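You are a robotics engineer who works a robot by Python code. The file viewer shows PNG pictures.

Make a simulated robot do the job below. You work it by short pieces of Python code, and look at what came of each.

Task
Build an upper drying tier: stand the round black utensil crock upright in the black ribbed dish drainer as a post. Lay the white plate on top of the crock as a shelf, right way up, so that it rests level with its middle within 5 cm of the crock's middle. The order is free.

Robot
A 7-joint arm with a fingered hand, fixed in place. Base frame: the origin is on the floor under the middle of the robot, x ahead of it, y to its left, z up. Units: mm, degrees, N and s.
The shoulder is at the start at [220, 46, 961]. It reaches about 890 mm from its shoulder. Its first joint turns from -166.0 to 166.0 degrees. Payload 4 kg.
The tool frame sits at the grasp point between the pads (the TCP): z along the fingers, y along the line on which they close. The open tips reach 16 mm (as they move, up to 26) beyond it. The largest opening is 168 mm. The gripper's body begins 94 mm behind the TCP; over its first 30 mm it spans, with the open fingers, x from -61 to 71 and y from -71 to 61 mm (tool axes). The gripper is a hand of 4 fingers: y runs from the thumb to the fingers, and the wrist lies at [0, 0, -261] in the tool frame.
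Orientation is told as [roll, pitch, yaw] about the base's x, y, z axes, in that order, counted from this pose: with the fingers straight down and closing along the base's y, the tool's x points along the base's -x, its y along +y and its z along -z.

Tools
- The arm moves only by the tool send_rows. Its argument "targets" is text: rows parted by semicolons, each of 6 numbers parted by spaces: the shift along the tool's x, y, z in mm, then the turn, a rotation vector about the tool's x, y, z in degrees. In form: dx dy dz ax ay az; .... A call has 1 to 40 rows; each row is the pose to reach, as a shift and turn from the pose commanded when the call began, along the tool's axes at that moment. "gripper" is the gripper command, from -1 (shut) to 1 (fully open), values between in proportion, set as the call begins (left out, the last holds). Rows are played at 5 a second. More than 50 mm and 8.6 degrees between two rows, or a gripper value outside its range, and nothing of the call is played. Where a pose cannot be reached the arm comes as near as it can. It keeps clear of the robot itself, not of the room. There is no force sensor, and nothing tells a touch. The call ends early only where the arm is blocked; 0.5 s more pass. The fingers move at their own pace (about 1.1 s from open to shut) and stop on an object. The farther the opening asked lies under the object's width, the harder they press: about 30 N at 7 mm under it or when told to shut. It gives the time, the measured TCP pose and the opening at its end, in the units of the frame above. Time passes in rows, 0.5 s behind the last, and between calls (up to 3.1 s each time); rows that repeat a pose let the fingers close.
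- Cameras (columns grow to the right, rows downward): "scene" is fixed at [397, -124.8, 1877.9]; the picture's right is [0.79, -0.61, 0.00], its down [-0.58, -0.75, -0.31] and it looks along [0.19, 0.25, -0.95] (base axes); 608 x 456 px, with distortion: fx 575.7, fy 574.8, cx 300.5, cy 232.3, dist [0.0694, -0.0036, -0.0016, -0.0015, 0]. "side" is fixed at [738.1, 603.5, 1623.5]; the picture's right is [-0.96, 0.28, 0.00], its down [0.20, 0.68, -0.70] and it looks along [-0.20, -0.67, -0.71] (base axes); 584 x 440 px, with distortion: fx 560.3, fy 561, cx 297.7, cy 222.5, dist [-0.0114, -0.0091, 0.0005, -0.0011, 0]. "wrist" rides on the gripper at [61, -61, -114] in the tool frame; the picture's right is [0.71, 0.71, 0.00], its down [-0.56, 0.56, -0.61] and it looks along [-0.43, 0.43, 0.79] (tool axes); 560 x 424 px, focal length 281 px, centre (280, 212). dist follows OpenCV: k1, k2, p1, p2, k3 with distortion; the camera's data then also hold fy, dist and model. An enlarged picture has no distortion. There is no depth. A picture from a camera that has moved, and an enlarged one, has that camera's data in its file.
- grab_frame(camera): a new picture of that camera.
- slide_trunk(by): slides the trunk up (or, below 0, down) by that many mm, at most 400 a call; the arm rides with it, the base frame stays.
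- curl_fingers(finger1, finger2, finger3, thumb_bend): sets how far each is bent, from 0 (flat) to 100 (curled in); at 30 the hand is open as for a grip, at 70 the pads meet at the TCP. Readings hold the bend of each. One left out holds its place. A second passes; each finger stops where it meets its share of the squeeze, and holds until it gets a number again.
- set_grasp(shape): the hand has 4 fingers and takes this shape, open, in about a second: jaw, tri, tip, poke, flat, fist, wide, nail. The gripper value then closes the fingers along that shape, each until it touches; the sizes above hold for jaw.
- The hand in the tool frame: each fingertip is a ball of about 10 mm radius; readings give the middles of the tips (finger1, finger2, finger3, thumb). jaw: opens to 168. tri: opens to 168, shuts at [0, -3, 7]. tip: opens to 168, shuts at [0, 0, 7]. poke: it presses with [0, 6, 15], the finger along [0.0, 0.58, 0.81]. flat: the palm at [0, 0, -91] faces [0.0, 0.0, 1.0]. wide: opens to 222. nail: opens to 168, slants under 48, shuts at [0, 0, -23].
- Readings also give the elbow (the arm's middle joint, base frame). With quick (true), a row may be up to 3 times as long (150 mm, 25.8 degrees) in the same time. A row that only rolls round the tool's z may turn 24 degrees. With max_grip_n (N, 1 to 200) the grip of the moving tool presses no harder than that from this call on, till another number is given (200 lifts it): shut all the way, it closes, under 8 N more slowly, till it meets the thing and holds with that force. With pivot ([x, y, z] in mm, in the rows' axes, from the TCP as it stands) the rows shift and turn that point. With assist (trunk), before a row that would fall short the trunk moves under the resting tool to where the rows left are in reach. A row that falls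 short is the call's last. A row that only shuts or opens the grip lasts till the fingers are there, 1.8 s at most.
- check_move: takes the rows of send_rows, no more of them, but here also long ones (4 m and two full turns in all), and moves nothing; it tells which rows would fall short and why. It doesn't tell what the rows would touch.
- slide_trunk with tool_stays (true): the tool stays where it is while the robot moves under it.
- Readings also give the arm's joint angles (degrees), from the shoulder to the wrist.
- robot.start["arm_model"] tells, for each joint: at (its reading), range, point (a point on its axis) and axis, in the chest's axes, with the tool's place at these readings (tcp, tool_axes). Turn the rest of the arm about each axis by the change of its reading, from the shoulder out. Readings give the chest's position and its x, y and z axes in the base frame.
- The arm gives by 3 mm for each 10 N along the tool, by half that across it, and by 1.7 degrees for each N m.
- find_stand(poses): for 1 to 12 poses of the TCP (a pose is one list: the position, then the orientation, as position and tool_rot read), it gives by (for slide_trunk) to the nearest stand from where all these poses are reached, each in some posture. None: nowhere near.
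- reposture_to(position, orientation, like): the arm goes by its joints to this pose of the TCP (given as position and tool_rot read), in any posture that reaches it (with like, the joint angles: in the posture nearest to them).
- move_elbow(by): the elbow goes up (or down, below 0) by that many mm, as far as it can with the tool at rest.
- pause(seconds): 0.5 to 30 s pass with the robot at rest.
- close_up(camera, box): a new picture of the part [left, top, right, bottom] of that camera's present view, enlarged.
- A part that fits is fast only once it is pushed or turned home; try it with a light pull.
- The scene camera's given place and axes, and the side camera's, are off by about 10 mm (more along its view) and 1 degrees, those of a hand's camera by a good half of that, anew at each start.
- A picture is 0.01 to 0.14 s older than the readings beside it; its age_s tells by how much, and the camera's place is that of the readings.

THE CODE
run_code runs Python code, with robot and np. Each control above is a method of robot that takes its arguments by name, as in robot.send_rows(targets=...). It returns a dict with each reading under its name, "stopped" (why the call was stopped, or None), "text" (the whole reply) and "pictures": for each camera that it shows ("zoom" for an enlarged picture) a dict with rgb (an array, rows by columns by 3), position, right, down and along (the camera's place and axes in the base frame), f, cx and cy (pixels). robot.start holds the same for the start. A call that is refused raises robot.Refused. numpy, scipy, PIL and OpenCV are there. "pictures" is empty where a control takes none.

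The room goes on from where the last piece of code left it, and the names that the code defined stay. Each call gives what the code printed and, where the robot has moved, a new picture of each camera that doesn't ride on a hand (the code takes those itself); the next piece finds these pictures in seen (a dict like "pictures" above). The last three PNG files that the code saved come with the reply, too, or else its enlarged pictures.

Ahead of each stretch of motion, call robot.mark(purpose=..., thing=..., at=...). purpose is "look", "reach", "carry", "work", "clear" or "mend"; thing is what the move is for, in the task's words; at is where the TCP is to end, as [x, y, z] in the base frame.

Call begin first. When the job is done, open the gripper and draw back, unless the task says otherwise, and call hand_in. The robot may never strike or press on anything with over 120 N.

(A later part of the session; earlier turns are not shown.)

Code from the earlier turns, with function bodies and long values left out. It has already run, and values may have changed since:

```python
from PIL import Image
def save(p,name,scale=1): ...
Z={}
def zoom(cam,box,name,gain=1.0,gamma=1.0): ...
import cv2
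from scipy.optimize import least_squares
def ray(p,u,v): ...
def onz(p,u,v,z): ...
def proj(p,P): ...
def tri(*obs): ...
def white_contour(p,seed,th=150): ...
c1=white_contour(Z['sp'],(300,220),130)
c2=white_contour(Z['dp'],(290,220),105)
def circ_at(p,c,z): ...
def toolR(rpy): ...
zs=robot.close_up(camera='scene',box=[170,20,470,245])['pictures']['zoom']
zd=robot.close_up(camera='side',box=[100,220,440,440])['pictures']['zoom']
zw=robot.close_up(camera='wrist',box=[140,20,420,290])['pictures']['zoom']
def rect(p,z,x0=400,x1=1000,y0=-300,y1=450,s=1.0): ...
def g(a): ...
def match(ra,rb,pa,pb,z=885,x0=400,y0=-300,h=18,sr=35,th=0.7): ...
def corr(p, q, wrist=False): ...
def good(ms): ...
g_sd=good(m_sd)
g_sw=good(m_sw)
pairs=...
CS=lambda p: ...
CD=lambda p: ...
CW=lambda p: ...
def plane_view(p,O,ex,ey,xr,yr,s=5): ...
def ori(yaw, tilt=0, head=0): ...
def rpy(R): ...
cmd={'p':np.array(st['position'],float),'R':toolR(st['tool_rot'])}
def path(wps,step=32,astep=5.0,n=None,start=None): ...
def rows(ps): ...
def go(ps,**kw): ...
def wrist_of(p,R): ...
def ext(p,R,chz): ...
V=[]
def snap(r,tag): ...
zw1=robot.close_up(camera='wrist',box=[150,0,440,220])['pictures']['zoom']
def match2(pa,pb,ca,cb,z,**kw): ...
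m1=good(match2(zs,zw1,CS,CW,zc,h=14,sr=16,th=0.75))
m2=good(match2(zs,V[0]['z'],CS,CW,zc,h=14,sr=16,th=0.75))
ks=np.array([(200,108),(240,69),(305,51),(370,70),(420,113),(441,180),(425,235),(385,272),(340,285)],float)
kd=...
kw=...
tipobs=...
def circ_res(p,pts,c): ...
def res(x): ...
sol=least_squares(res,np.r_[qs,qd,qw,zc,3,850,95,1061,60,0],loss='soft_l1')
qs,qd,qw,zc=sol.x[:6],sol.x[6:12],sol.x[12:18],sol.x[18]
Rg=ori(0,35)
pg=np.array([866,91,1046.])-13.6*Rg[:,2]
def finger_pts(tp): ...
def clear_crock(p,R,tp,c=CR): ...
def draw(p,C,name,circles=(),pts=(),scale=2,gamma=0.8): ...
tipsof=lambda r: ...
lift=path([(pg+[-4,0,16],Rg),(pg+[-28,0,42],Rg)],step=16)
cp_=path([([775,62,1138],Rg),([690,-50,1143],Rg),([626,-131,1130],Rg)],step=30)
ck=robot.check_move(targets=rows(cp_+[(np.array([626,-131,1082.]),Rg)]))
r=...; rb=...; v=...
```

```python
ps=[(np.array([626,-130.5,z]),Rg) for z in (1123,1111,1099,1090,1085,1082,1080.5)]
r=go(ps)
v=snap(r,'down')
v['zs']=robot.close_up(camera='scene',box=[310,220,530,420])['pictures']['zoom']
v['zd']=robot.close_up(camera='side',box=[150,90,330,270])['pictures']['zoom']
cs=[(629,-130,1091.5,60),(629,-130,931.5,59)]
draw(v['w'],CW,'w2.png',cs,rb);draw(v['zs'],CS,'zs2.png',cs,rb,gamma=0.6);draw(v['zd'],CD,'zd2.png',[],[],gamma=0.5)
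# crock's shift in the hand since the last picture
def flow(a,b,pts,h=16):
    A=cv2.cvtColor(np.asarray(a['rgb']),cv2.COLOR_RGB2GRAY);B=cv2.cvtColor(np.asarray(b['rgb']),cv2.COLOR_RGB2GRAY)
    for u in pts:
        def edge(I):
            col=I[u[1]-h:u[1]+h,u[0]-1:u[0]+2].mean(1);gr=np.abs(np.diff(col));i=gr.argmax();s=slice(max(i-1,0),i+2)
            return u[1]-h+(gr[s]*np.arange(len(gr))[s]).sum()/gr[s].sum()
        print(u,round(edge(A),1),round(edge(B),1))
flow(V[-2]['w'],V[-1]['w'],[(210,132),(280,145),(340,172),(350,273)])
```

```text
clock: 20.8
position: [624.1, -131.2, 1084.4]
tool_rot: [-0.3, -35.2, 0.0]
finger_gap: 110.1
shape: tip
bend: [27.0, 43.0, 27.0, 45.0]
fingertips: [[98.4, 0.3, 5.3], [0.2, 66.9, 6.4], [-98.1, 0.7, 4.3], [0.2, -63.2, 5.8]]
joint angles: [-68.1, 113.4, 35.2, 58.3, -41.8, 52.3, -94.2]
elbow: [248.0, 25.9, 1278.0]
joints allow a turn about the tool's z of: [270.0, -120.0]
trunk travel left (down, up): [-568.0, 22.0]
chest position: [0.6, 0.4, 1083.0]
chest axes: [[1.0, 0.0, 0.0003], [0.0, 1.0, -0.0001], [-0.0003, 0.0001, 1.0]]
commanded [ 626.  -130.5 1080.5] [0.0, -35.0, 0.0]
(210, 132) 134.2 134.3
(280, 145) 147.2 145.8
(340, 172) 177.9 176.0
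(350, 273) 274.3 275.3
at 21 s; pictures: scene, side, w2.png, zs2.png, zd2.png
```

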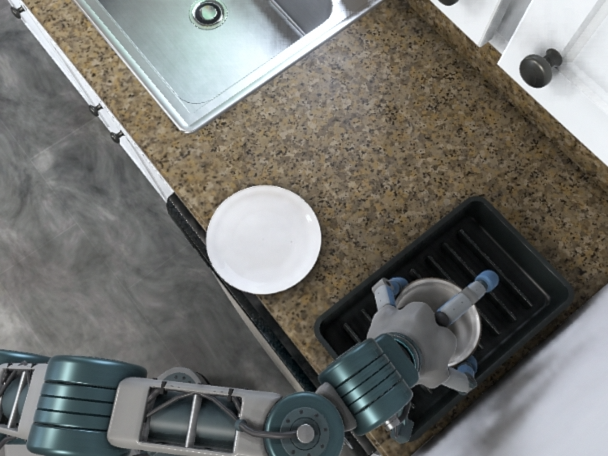

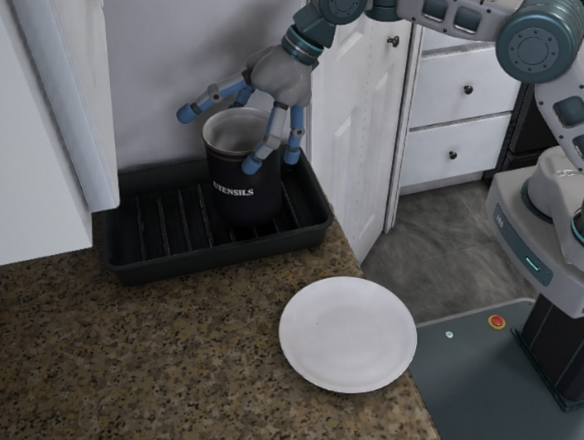

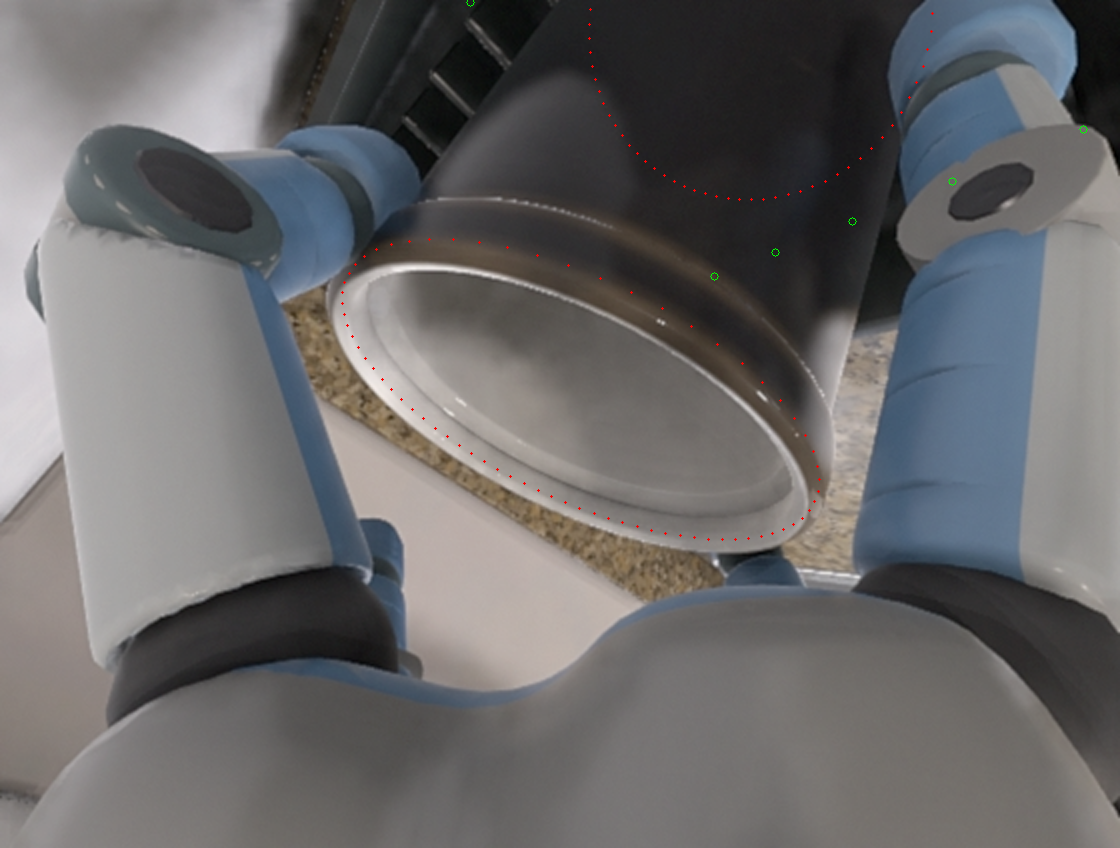

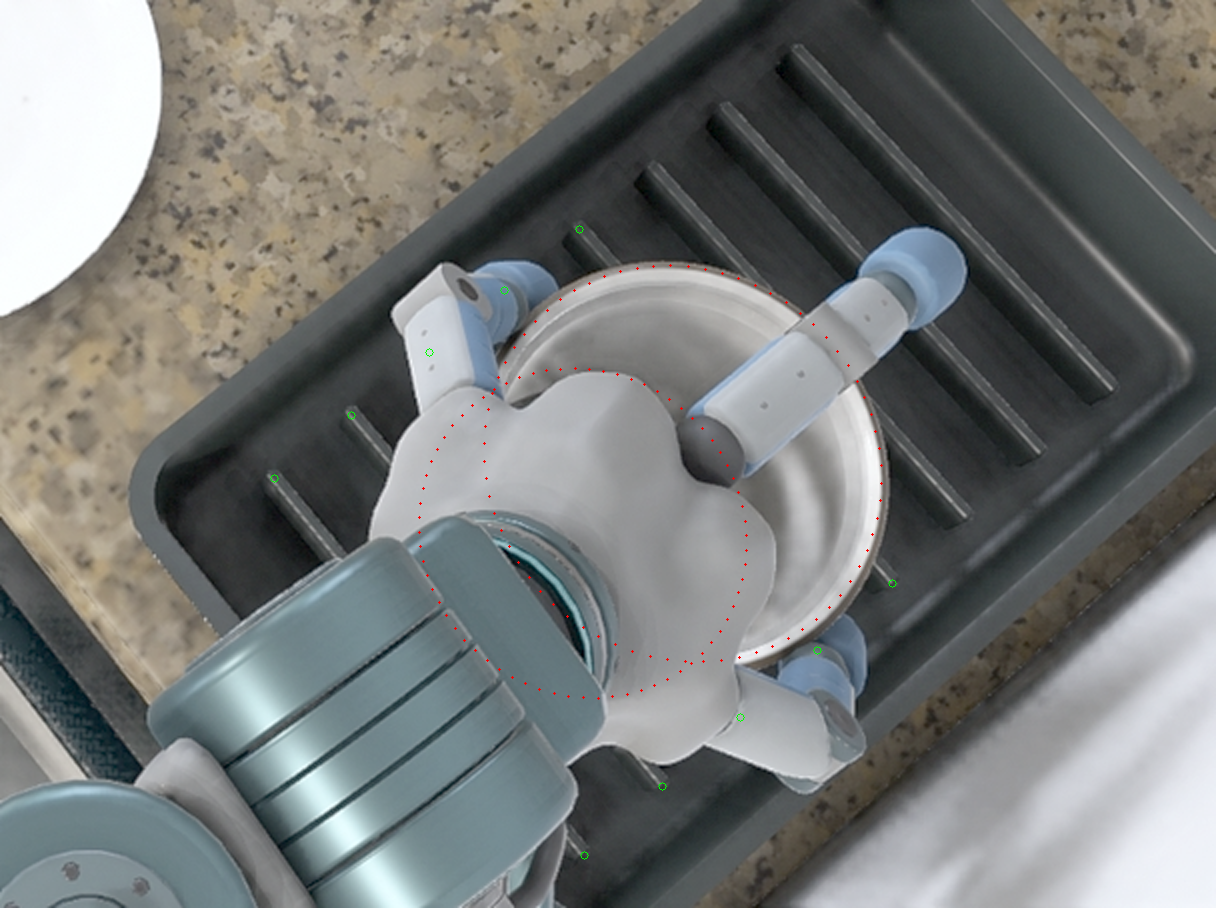

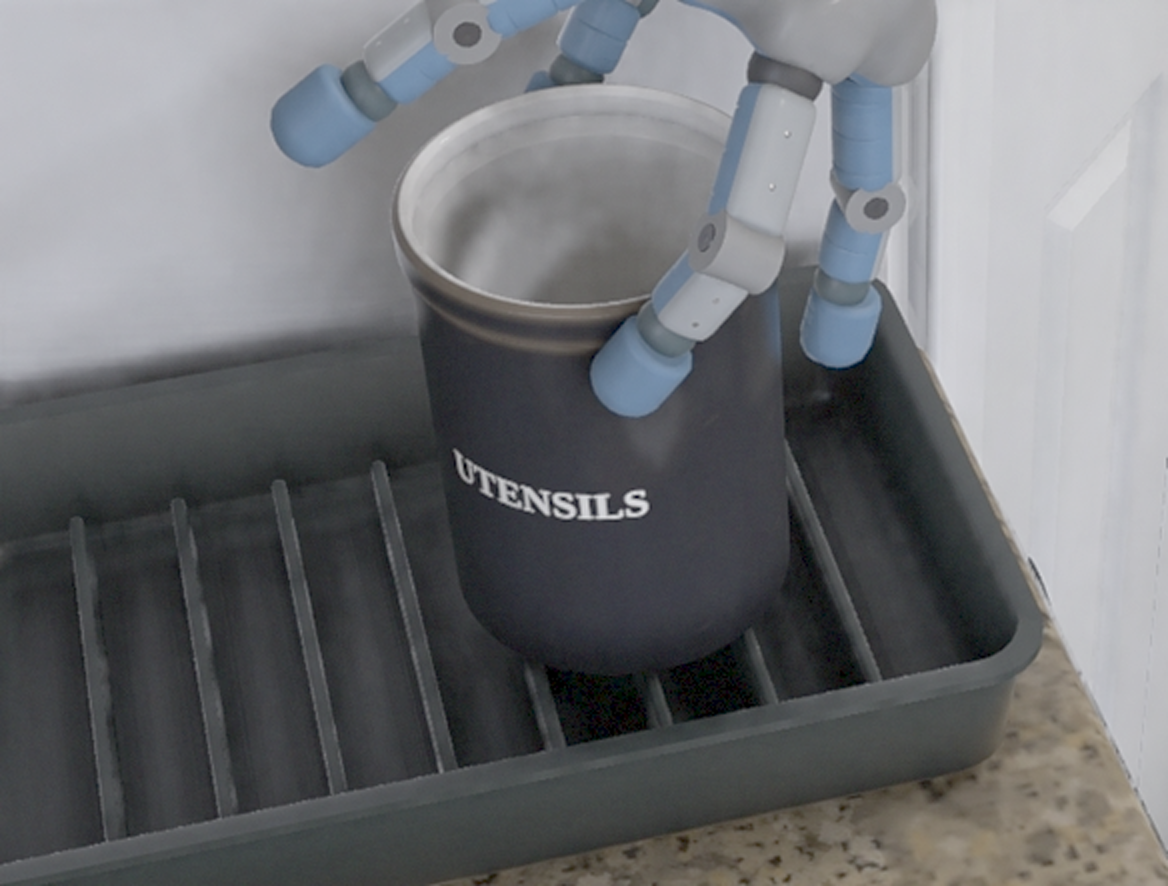

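```python
CR2=np.array([628.,-131,1093])
p0=np.array([625,-131,1084.])
out=[(p0,Rg),(p0,Rg)]
s_={'p':p0,'R':Rg}
back=path([(p0-40*Rg[:,2],Rg),([572,-115,1150],ori(-3,32))],step=24,start=s_)
Rp=ori(-45,0)
s_={'p':back[-1][0],'R':back[-1][1]}
to=path([([545,40,1105],ori(-28,13)),([541,160,985],Rp)],step=36,astep=6,start=s_)
tp=[[124,0,-12],[0,94,7],[-124,0,-12],[0,-94,7]]
print([clear_crock(p,R,tp,CR2) for p,R in out+back+to])
print([(p+np.array(tp)@R.T)[:,2].min().round(0) for p,R in out+back+to])
ck=robot.check_move(targets=rows(out+back+to+[(np.array([541,160,915.]),Rp)]));print(ck['text'])
if 'every row' in ck['text']:
    robot.mark(purpose='clear',thing='round black utensil crock',at=[572,-115,1150])
    r=go(out+back,gripper=1)
    v=snap(r,'released')
    save(v['w'],'w2.png',2)
    v['zs']=robot.close_up(camera='scene',box=[310,220,530,420])['pictures']['zoom']
    v['zd']=robot.close_up(camera='side',box=[150,90,330,270])['pictures']['zoom']
    cs=[(628,-131,1093,60),(628,-131,932,59)]
    draw(v['w'],CW,'w2.png',cs);draw(v['zs'],CS,'zs2.png',cs,gamma=0.6);draw(v['zd'],CD,'zd2.png',cs,gamma=0.5)
```

```text
[7.8, 7.8, 12.3, 19.1, 27.3, 35.0, 41.6, 46.0, 41.5, 36.2, 31.2, 29.2, 34.9, 50.0, 58.4, 60.0, 69.1, 84.2, 98.6, 111.0, 120.9, 127.8]
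[np.float64(1023.0), np.float64(1023.0), np.float64(1031.0), np.float64(1044.0), np.float64(1058.0), np.float64(1073.0), np.float64(1086.0), np.float64(1095.0), np.float64(1097.0), np.float64(1100.0), np.float64(1102.0), np.float64(1103.0), np.float64(1102.0), np.float64(1098.0), np.float64(1091.0), np.float64(1079.0), np.float64(1062.0), np.float64(1043.0), np.float64(1023.0), np.float64(1005.0), np.float64(989.0), np.float64(978.0)]
every row is in reach
fingertips at the last pose, as now bent (base frame): [[471.0, 229.0, 910.0], [587.0, 207.0, 907.0], [609.0, 90.0, 910.0], [495.0, 115.0, 909.0]]
clock: 23.1
position: [571.1, -114.8, 1150.2]
tool_rot: [1.9, -32.1, -3.7]
finger_gap: 167.2
shape: tip
bend: [4.0, 30.0, 5.0, 30.0]
fingertips: [[124.3, 0.1, -12.9], [0.2, 93.7, 6.1], [-124.1, -0.4, -11.9], [-0.1, -92.8, 7.2]]
joint angles: [-59.3, 110.6, 22.4, 62.5, -58.3, 60.8, -78.7]
elbow: [225.0, 38.3, 1313.1]
joints allow a turn about the tool's z of: [260.0, -120.0]
trunk travel left (down, up): [-568.0, 22.0]
chest position: [0.9, 0.4, 1082.9]
chest axes: [[1.0, 0.0, 0.0], [0.0, 1.0, -0.0001], [0.0, 0.0001, 1.0]]
commanded [ 572. -115. 1150.] [1.87, -31.95, -3.54]
at 23 s; pictures: scene, side, w2.png, zs2.png, zd2.png
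```

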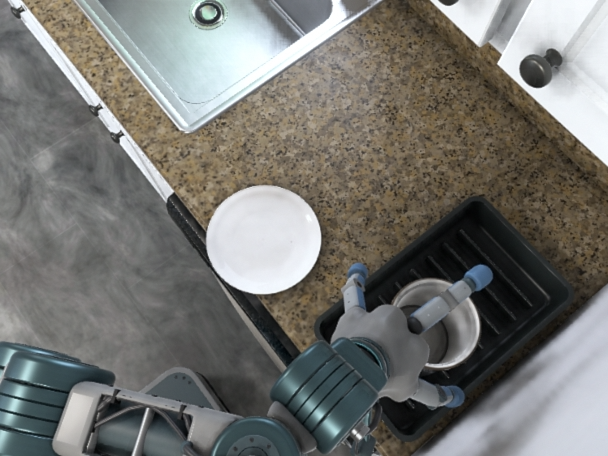

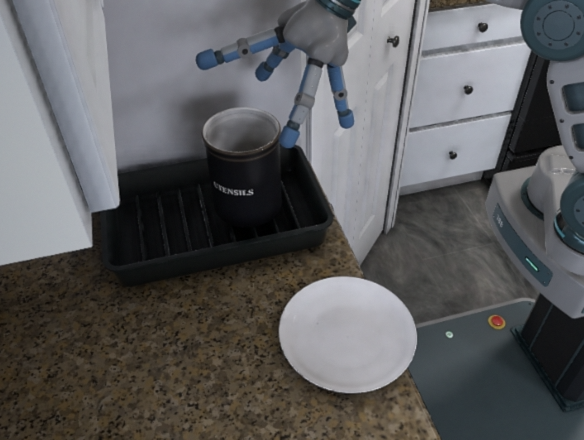

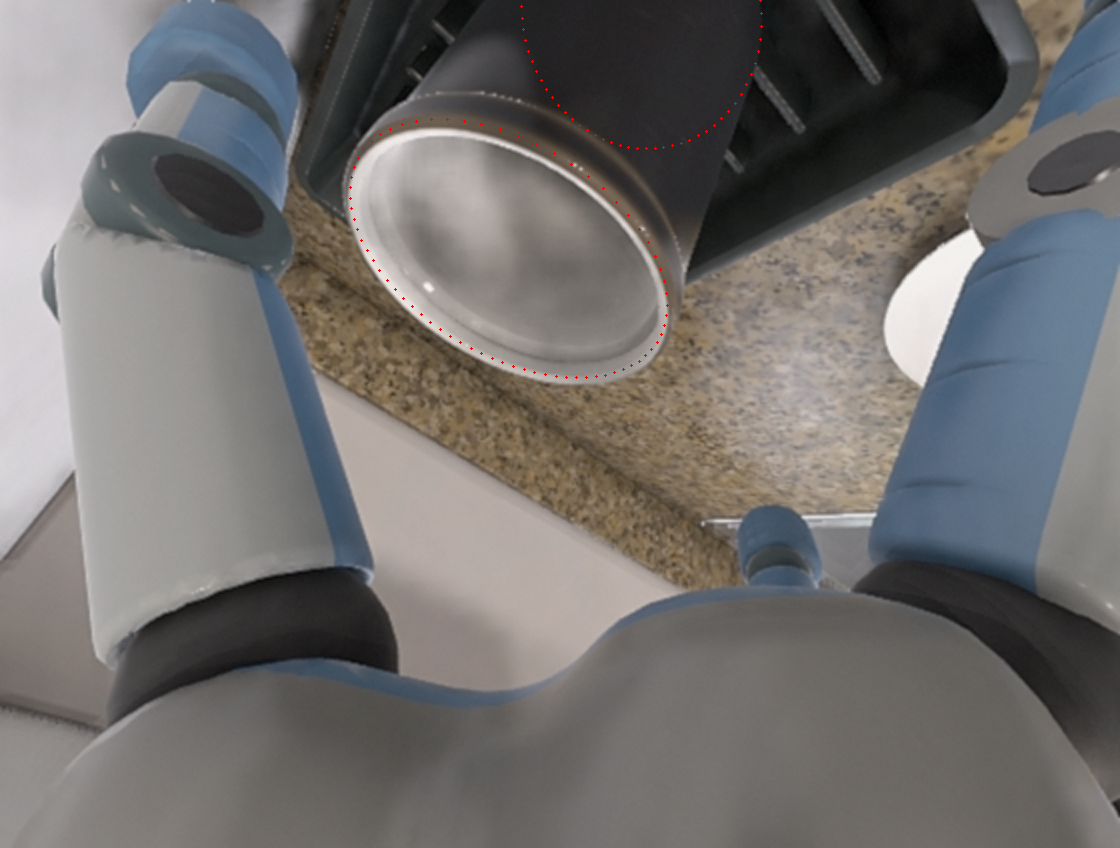

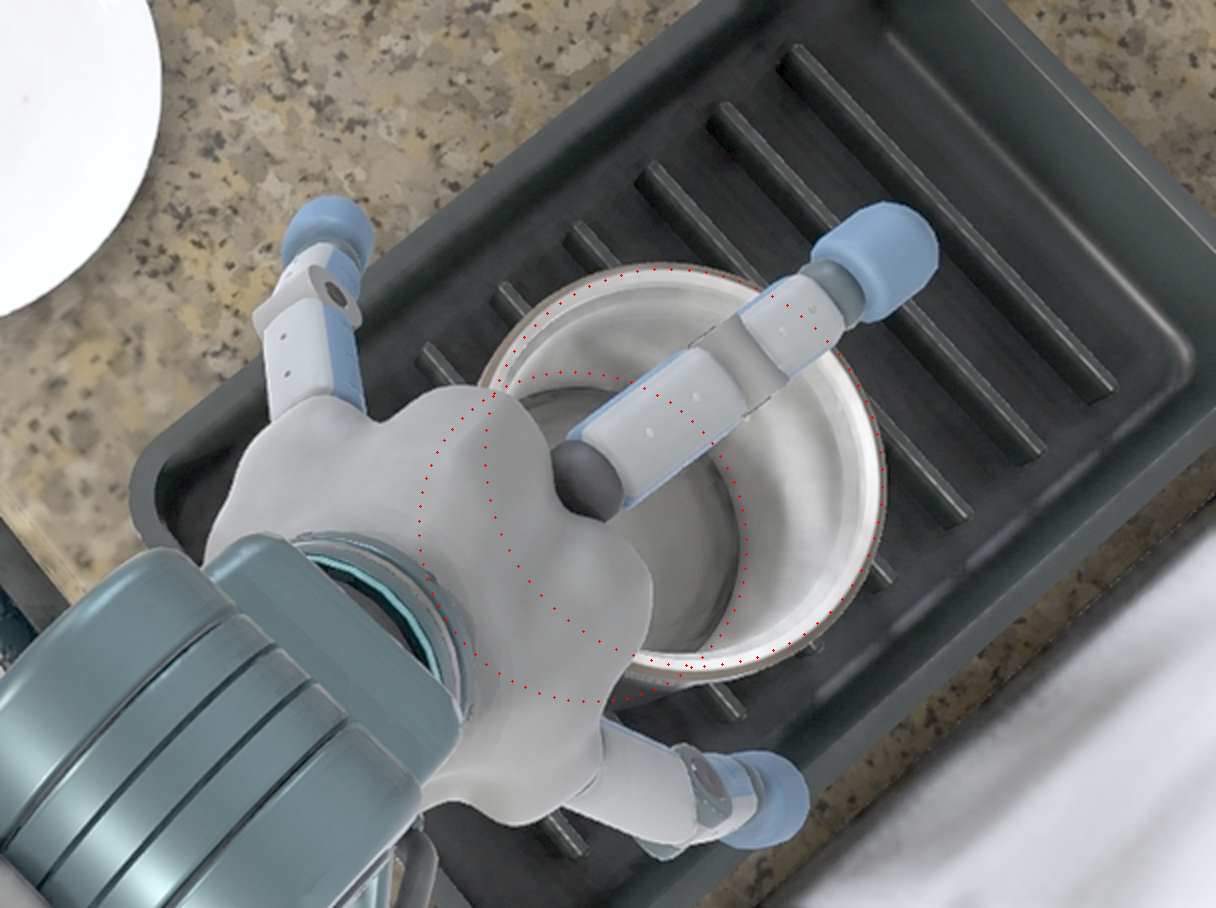

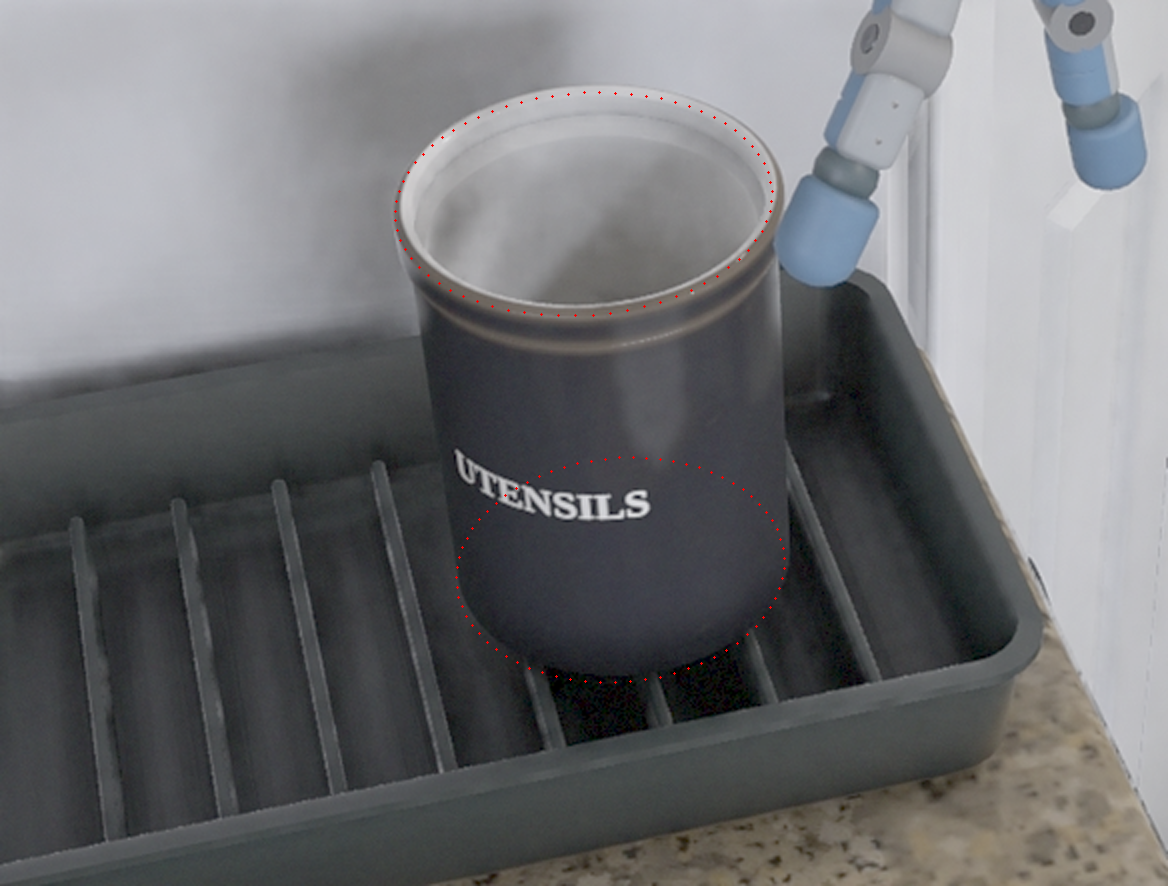

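```python
zw3=robot.close_up(camera='wrist',box=[160,20,480,260])['pictures']['zoom'];r3=r
robot.mark(purpose='reach',thing='white plate',at=[541,160,915])
r=go(to)
r=robot.set_grasp(shape='wide');print(r['text'])
v=snap(r,'preplate')
v['zs']=robot.close_up(camera='scene',box=[170,130,370,330])['pictures']['zoom']
v['zd']=robot.close_up(camera='side',box=[240,200,460,420])['pictures']['zoom']
cs=[(541,160.4,922,100)]
draw(v['w'],CW,'w2.png',cs,tipsof(r));draw(v['zs'],CS,'zs2.png',cs,tipsof(r));draw(v['zd'],CD,'zd2.png',cs,tipsof(r))
```

```text
clock: 26.5
position: [540.2, 161.0, 982.0]
tool_rot: [-0.1, 0.2, -45.0]
finger_gap: 167.2
shape: tip
bend: [4.0, 30.0, 5.0, 30.0]
fingertips: [[124.3, 0.1, -12.9], [0.2, 93.7, 6.1], [-124.1, -0.4, -11.9], [-0.1, -92.8, 7.2]]
joint angles: [-92.0, 92.6, 40.7, 60.1, 0.2, 79.3, -45.8]
elbow: [250.4, 163.5, 1262.1]
joints allow a turn about the tool's z of: [210.0, -120.0]
trunk travel left (down, up): [-568.0, 22.0]
chest position: [0.4, 0.3, 1085.6]
chest axes: [[1.0, 0.0, -0.0001], [0.0, 1.0, -0.0002], [0.0001, 0.0002, 1.0]]
commanded [541. 160. 985.] [0.0, 0.0, -45.0]
clock: 27.4
position: [540.1, 160.8, 982.2]
tool_rot: [-0.1, 0.2, -45.0]
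finger_gap: 221.3
shape: wide
bend: [7.0, 9.0, 8.0, 5.0]
fingertips: [[121.6, 0.1, -11.9], [0.4, 119.7, -9.6], [-120.8, -0.7, -10.8], [-0.3, -120.7, -11.6]]
joint angles: [-92.0, 92.6, 40.6, 60.1, 0.1, 79.3, -45.8]
elbow: [250.4, 163.5, 1262.1]
trunk travel left (down, up): [-568.0, 22.0]
chest position: [0.3, 0.3, 1085.6]
chest axes: [[1.0, 0.0, 0.0], [0.0, 1.0, -0.0002], [0.0, 0.0002, 1.0]]
at 27 s; pictures: scene, side, w2.png, zs2.png, zd2.png
```

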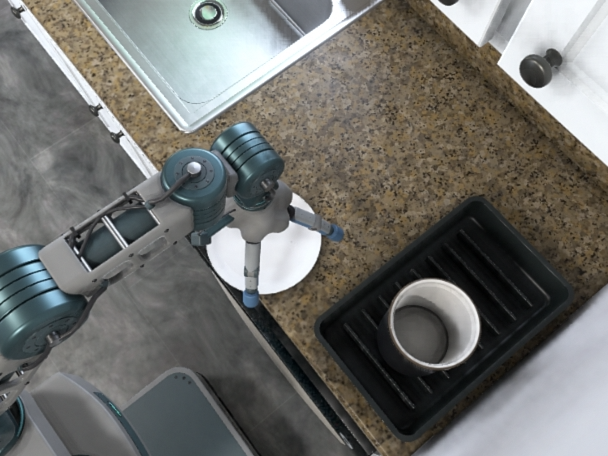

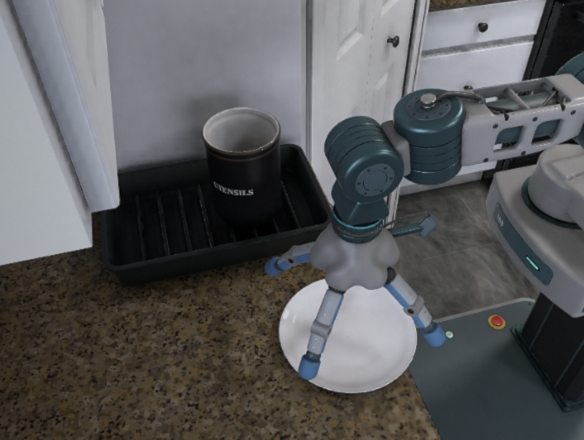

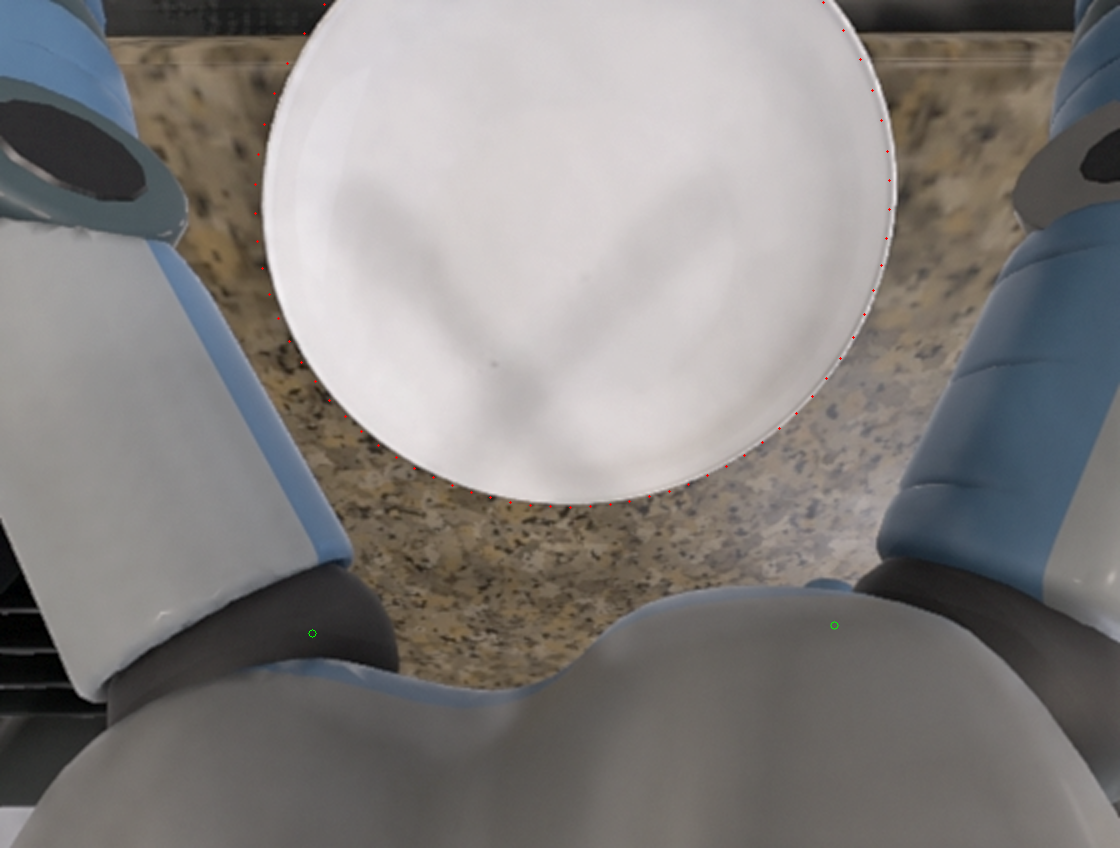

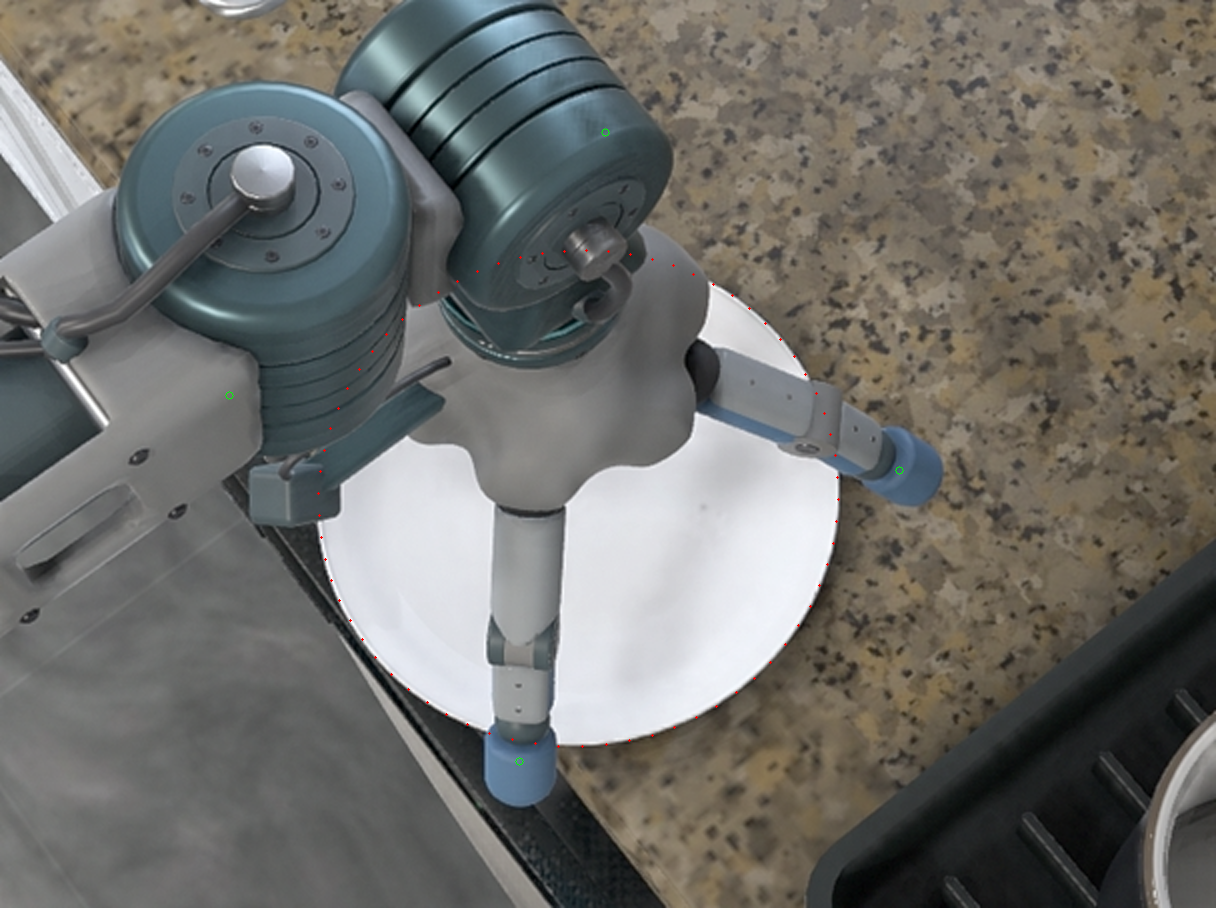

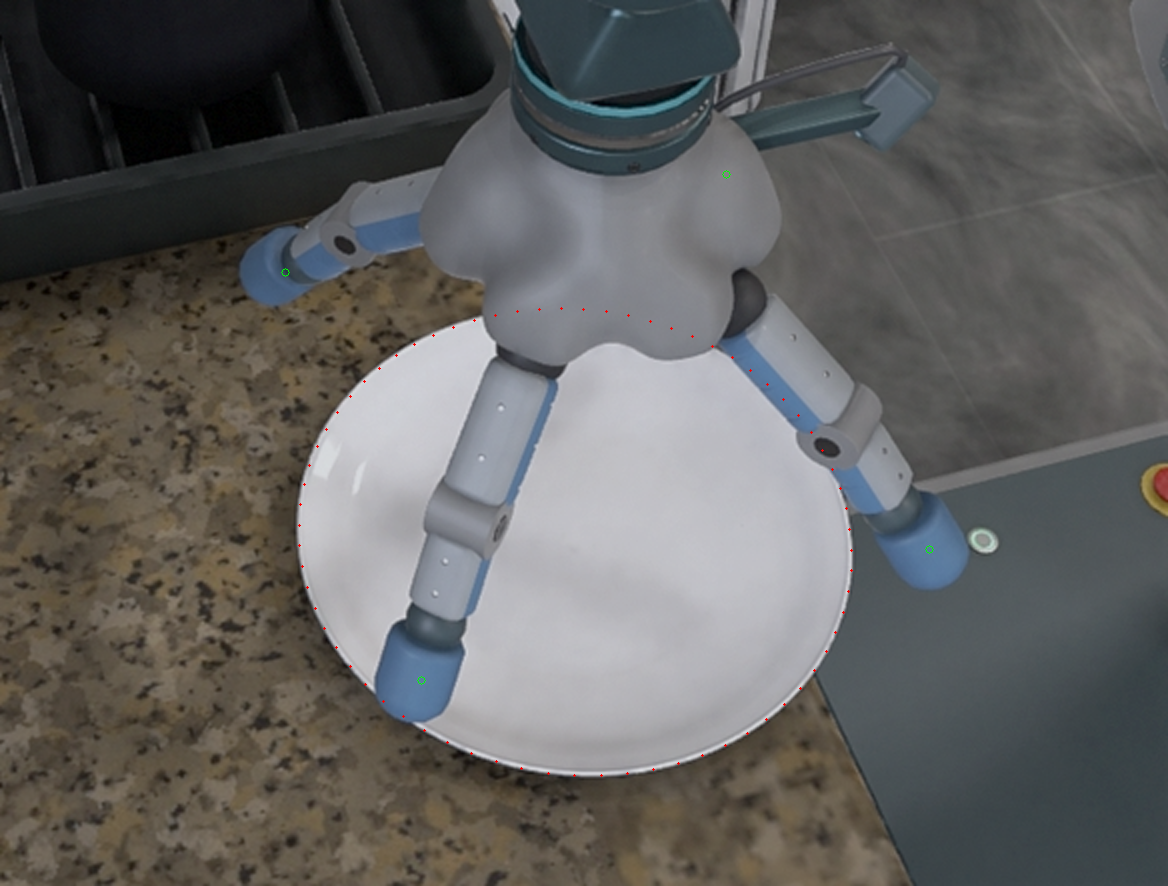

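```python
zw4=robot.close_up(camera='wrist',box=[60,0,520,345])['pictures']['zoom'];r4=r
m4=good(match2(zs,zw4,CS,CW,zc,h=12,sr=12,th=0.75));print(len(m4),np.mean([m[3] for m in m4],0))
m3=good(match2(zs,zw3,CS,CW,zc,h=14,sr=16,th=0.7));print(len(m3),np.mean([m[3] for m in m3],0))
c4=white_contour(v['w'],(290,100),165);c4=c4[c4[:,1]>3][::25]
sets=[(zd,'d',g_sd),(zw,'w',g_sw),(zw1,'w',m1),(V[0]['z'],'w',m2),(zw4,'w',m4),(zw3,'w',m3)]
t4=tipsof(r)
tipobs2=tipobs+[('s',v['zs'],t4[2],r,(906/2,466/2)),('s',v['zs'],t4[3],r,(520/2,766/2)),('d',v['zd'],t4[0],r,(925/2,543/2)),('d',v['zd'],t4[1],r,(420/2,671/2)),('d',v['zd'],t4[2],r,(278/2,266/2))]
W4=v['w']
def res(x):
    q={'s':x[:6],'d':x[6:12],'w':x[12:18]};zc=x[18]
    r_=[q['s'][:3]/[7,7,12],q['s'][3:]/0.7,q['d'][:3]/[7,7,12],q['d'][3:]/0.7,q['w'][:3]/4,q['w'][3:]/0.4]
    a=corr(zs,q['s'])
    ex=x[29:].reshape(-1,6);r_+=[(ex/[0.8,0.8,0.8,0.12,0.12,0.12]).ravel()]
    for i,(p,k,ms) in enumerate(sets):
        b=corr(p,q[k]+(ex[i-1] if k=='w' else 0));wt=0.5*max(1,np.sqrt(len(ms)/15))
        for m in ms: r_.append((onz(a,*m[0],zc)-onz(b,*m[1],zc))[:2]/wt)
    r_.append(circ_res(corr(Z['sc2'],q['s']),ks,x[20:24])/1)
    r_.append(circ_res(corr(Z['dc2'],q['d']),kd,x[20:24])/1)
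    r_.append(circ_res(corr(Z['wc2'],q['w']+ex[1]),kw,x[20:24])/1)
    r_.append(circ_res(corr(Z['sp'],q['s']),c1[::60],x[25:29])/0.7)
    r_.append(circ_res(corr(Z['dp'],q['d']),c2[::60],x[25:29])/0.7)
    r_.append(circ_res(corr(W4,q['w']+ex[3]),c4,x[25:29])/0.7)
    for (pa,ua,va),(pb,ub,vb) in pairs:
        o1,d1=ray(corr(pa,q['s']),ua,va);o2,d2=ray(corr(pb,q['d']),ub,vb);n=np.cross(d1,d2);r_.append([(o2-o1)@n/np.linalg.norm(n)/1.5])
    for cam,p,T,rr,uv in tipobs2:
        zt=toolR(rr['tool_rot'])[:,2];rad=T-rr['position'];rad=rad-(rad@zt)*zt
        r_.append((proj(corr(p,q[cam]),T+x[19]*zt+x[24]*rad/np.linalg.norm(rad))[0]-uv)/p['f']*700/1.5)
    r_.append([x[19]/6,x[24]/4])
    return np.concatenate(r_)
sol2=least_squares(res,np.r_[sol.x,541,160,922,100,np.zeros(30)],loss='soft_l1',max_nfev=25)
print(sol2.x[:29].round(2),sol2.cost)
print('sd',np.sqrt(np.diag(np.linalg.inv(sol2.jac.T@sol2.jac)))[:29].round(2))
print(sol2.x[29:].reshape(-1,6).round(2))
print(res(sol2.x)[-32:].round(1))
qs,qd,qw,zc=sol2.x[:6],sol2.x[6:12],sol2.x[12:18],sol2.x[18]
zf=robot.close_up(camera='side',box=[380,265,470,360])['pictures']['zoom']
zf3=robot.close_up(camera='side',box=[255,230,335,290])['pictures']['zoom']
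R=toolR(r['tool_rot']);O=np.array(r['position'])
a=plane_view(CD(zf),O,R[:,0],R[:,2],(40,150),(-100,20),6)
b=plane_view(CD(zf3),O,-R[:,0],R[:,2],(40,150),(-100,20),6)
Image.fromarray(np.hstack([a,b])).save('prof.png')
save(zf,'zf.png',2)
```

```text
36 [-3.08051421  1.12202558  0.        ]
96 [3.93297295 0.98065684 0.        ]
[   0.05  -10.88   -3.38    0.09    0.19    0.92    5.79   -8.16   15.64   -0.03   -0.82    0.06   -4.48    5.72   -0.25   -0.43    0.2     0.5
  907.51   -5.71  861.1    92.3  1070.02   59.8     1.05  541.25  161.51  926.28   99.25] 238.8149696338436
sd [2.44 2.49 2.13 0.15 0.14 0.13 2.18 2.77 1.76 0.15 0.16 0.11 0.85 1.98 1.67 0.09 0.13 0.12 2.85 2.68 1.19 0.96 2.59 0.3  0.61 0.66 0.7  2.85 0.3 ]
[[-0.14  0.09  0.55  0.02  0.01 -0.06]
 [ 0.07 -0.18  0.34  0.04  0.12  0.06]
 [-0.24 -0.01  0.2  -0.   -0.04  0.01]
 [ 0.31  1.09 -1.92 -0.04 -0.22  0.09]
 [-0.11 -0.49 -0.25 -0.04  0.07 -0.07]]
[-1.1  0.5  0.9 -0.6 -0.4 -0.8 -0.2 -0.4 -0.6  0.5 -0.8  0.2  0.3 -0.9 -0.4 -0.5 -0.9  0.1  0.2 -0.4 -0.3  0.9 -0.3 -0.   1.3  0.4 -0.9  1.7  0.2
 -0.2 -1.   0.3]
at 27 s; pictures: prof.png, zf.png
```

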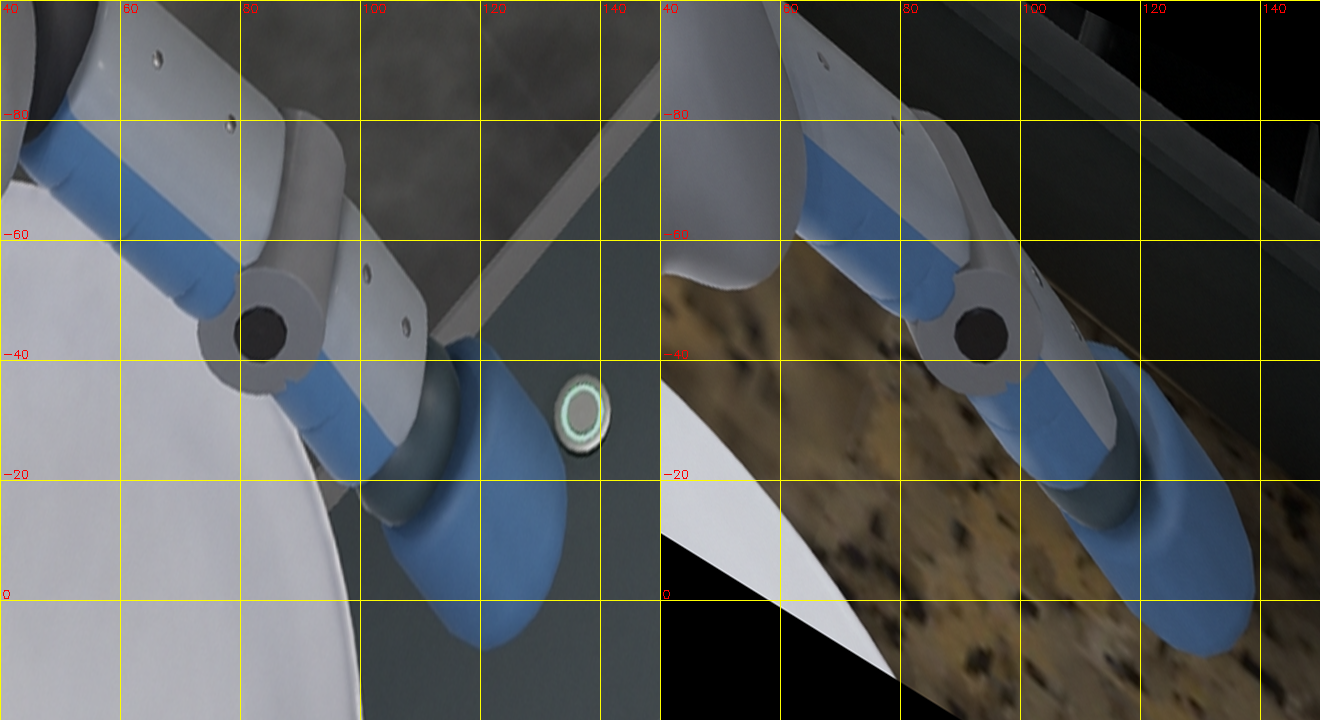

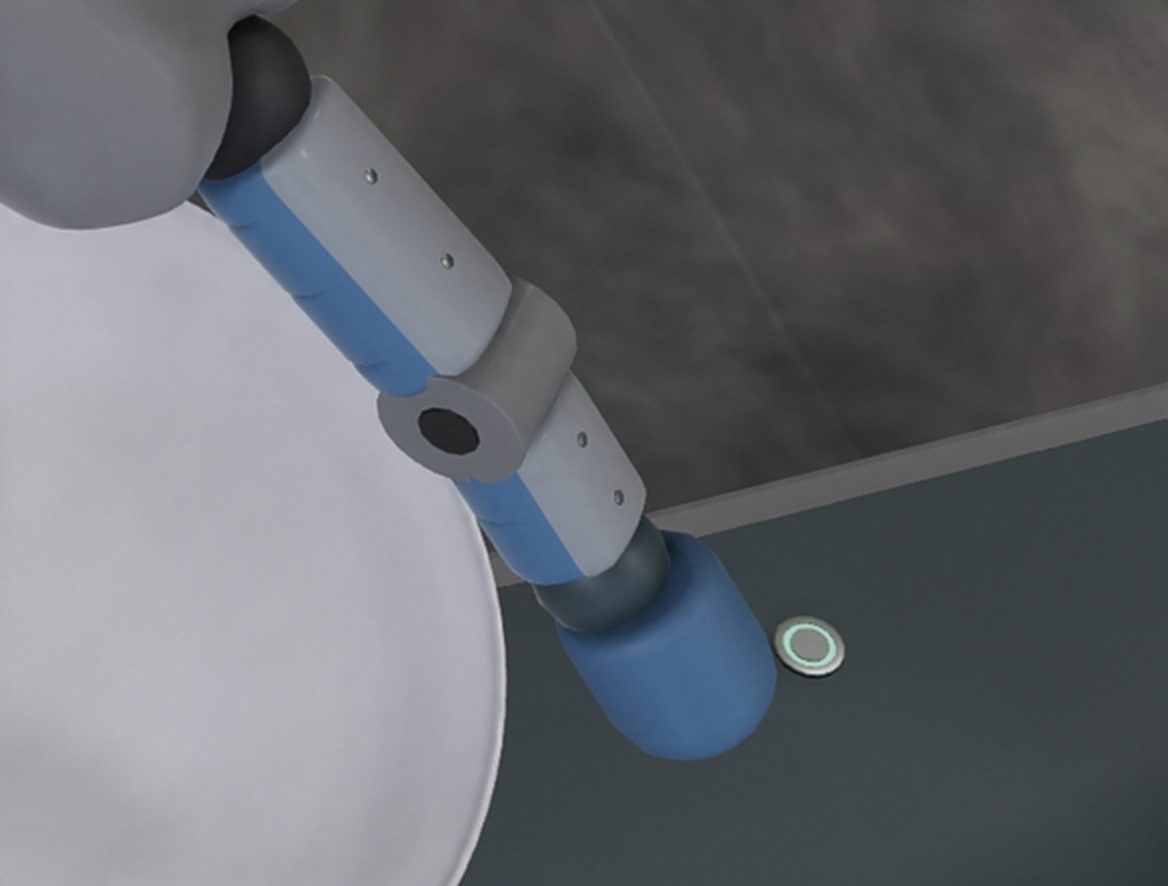

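```python
x=sol2.x;ex=x[29:].reshape(-1,6)
print(circ_res(corr(W4,qw+ex[3]),c4,x[25:29]).round(1))
a=CS(zs)
for i,(p,k,ms) in enumerate(sets):
    b=corr(p,(qd if k=='d' else qw+ex[i-1]))
    e=np.array([(onz(a,*m[0],zc)-onz(b,*m[1],zc))[:2] for m in ms]);print(i,len(ms),e.mean(0).round(2),e.std(0).round(2))
kp=np.array([(327,0),(290,65),(268,135),(262,205),(272,285),(302,360),(360,433),(440,480),(560,504),(680,487),(780,430),(850,350),(888,260),(897,180),(885,95),(860,35),(835,0)],float)/2-0.25
e=circ_res(corr(W4,qw+ex[3]),c4,x[25:29]);c4=c4[np.abs(e)<2.5]
sol2=least_squares(res,sol2.x,loss='soft_l1',max_nfev=25)
print(sol2.x[:29].round(2),sol2.cost)
print(sol2.x[29:].reshape(-1,6).round(2))
qs,qd,qw,zc=sol2.x[:6],sol2.x[6:12],sol2.x[12:18],sol2.x[18]
for z in (920,923,926,929): print(z,circ_at(CW(W4),kp,z))
```

```text
[ -0.3  -0.3  -0.2  -0.7  -0.6  -0.2  -0.2   0.1   0.3   0.3   0.7   0.3   0.4  -0.8   0.5  -1.2 -12.7 -20.4 -24.9 -22.2 -20.1 -17.6 -10.7  -3.6
  -0.3  -0.1   0.1   0.1]
0 44 [-0.09  0.02] [0.14 0.17]
1 56 [0.01 0.  ] [0.16 0.15]
2 34 [0.   0.05] [0.16 0.18]
3 32 [ 0. -0.] [0.13 0.09]
4 36 [ 0.05 -0.22] [0.13 0.45]
5 96 [-0.01 -0.01] [0.13 0.16]
[  -0.13  -10.85   -3.59    0.09    0.2     0.91    4.9    -7.3    14.8     0.01   -0.77    0.04   -5.01    5.26    0.04   -0.44    0.25    0.5
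  906.64   -5.11  861.64   92.25 1069.25   59.88    1.24  541.24  161.89  925.96   99.46] 51.29132636202362
[[-0.04  0.1   0.5   0.02  0.01 -0.05]
 [ 0.33 -0.13  0.59  0.05  0.1   0.08]
 [-0.17  0.01  0.13 -0.   -0.04  0.02]
 [-0.23  1.   -1.3  -0.07 -0.09  0.05]
 [-0.01 -0.61 -0.38 -0.03  0.04 -0.06]]
920 (array([543.7, 163. , 103.9]), np.float64(0.84))
923 (array([542.3, 162.8, 102.2]), np.float64(0.83))
926 (array([540.8, 162.7, 100.4]), np.float64(0.81))
929 (array([539.4, 162.6,  98.7]), np.float64(0.8))
at 27 s; pictures: none, as the robot has not moved
```

```python
ps=[(np.array([541.5,161.6,z]),Rp) for z in (976,960,943,930,922,918)]
r=go(ps)
v=snap(r,'atplate')
v['zs']=robot.close_up(camera='scene',box=[180,160,360,330])['pictures']['zoom']
v['zd']=robot.close_up(camera='side',box=[255,230,455,420])['pictures']['zoom']
cs=[(541.2,162,926,99.6)]
print(tipsof(r).round(1))
draw(v['w'],CW,'w2.png',cs,tipsof(r));draw(v['zs'],CS,'zs2.png',cs,tipsof(r));draw(v['zd'],CD,'zd2.png',cs,tipsof(r))
```

```text
clock: 28.9
position: [540.7, 162.1, 917.8]
tool_rot: [-0.1, 0.2, -45.0]
finger_gap: 220.6
shape: wide
bend: [7.0, 9.0, 8.0, 4.0]
fingertips: [[121.6, 0.1, -11.9], [-0.1, 119.1, -9.4], [-120.8, -0.7, -10.8], [0.4, -121.6, -12.3]]
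joint angles: [-96.6, 96.9, 47.8, 61.8, 0.0, 70.6, -45.4]
elbow: [259.5, 164.0, 1241.5]
joints allow a turn about the tool's z of: [210.0, -120.0]
trunk travel left (down, up): [-568.0, 22.0]
chest position: [0.8, -0.4, 1090.0]
chest axes: [[1.0, 0.0, -0.0001], [0.0, 1.0, -0.0001], [0.0001, 0.0001, 1.0]]
commanded [541.5 161.6 918. ] [0.0, 0.0, -45.0]
[[454.8 248.1 930.1]
 [625.  246.2 927. ]
 [625.7  76.2 928.2]
 [454.5  76.4 930.3]]
at 29 s; pictures: scene, side, w2.png, zs2.png, zd2.png
```

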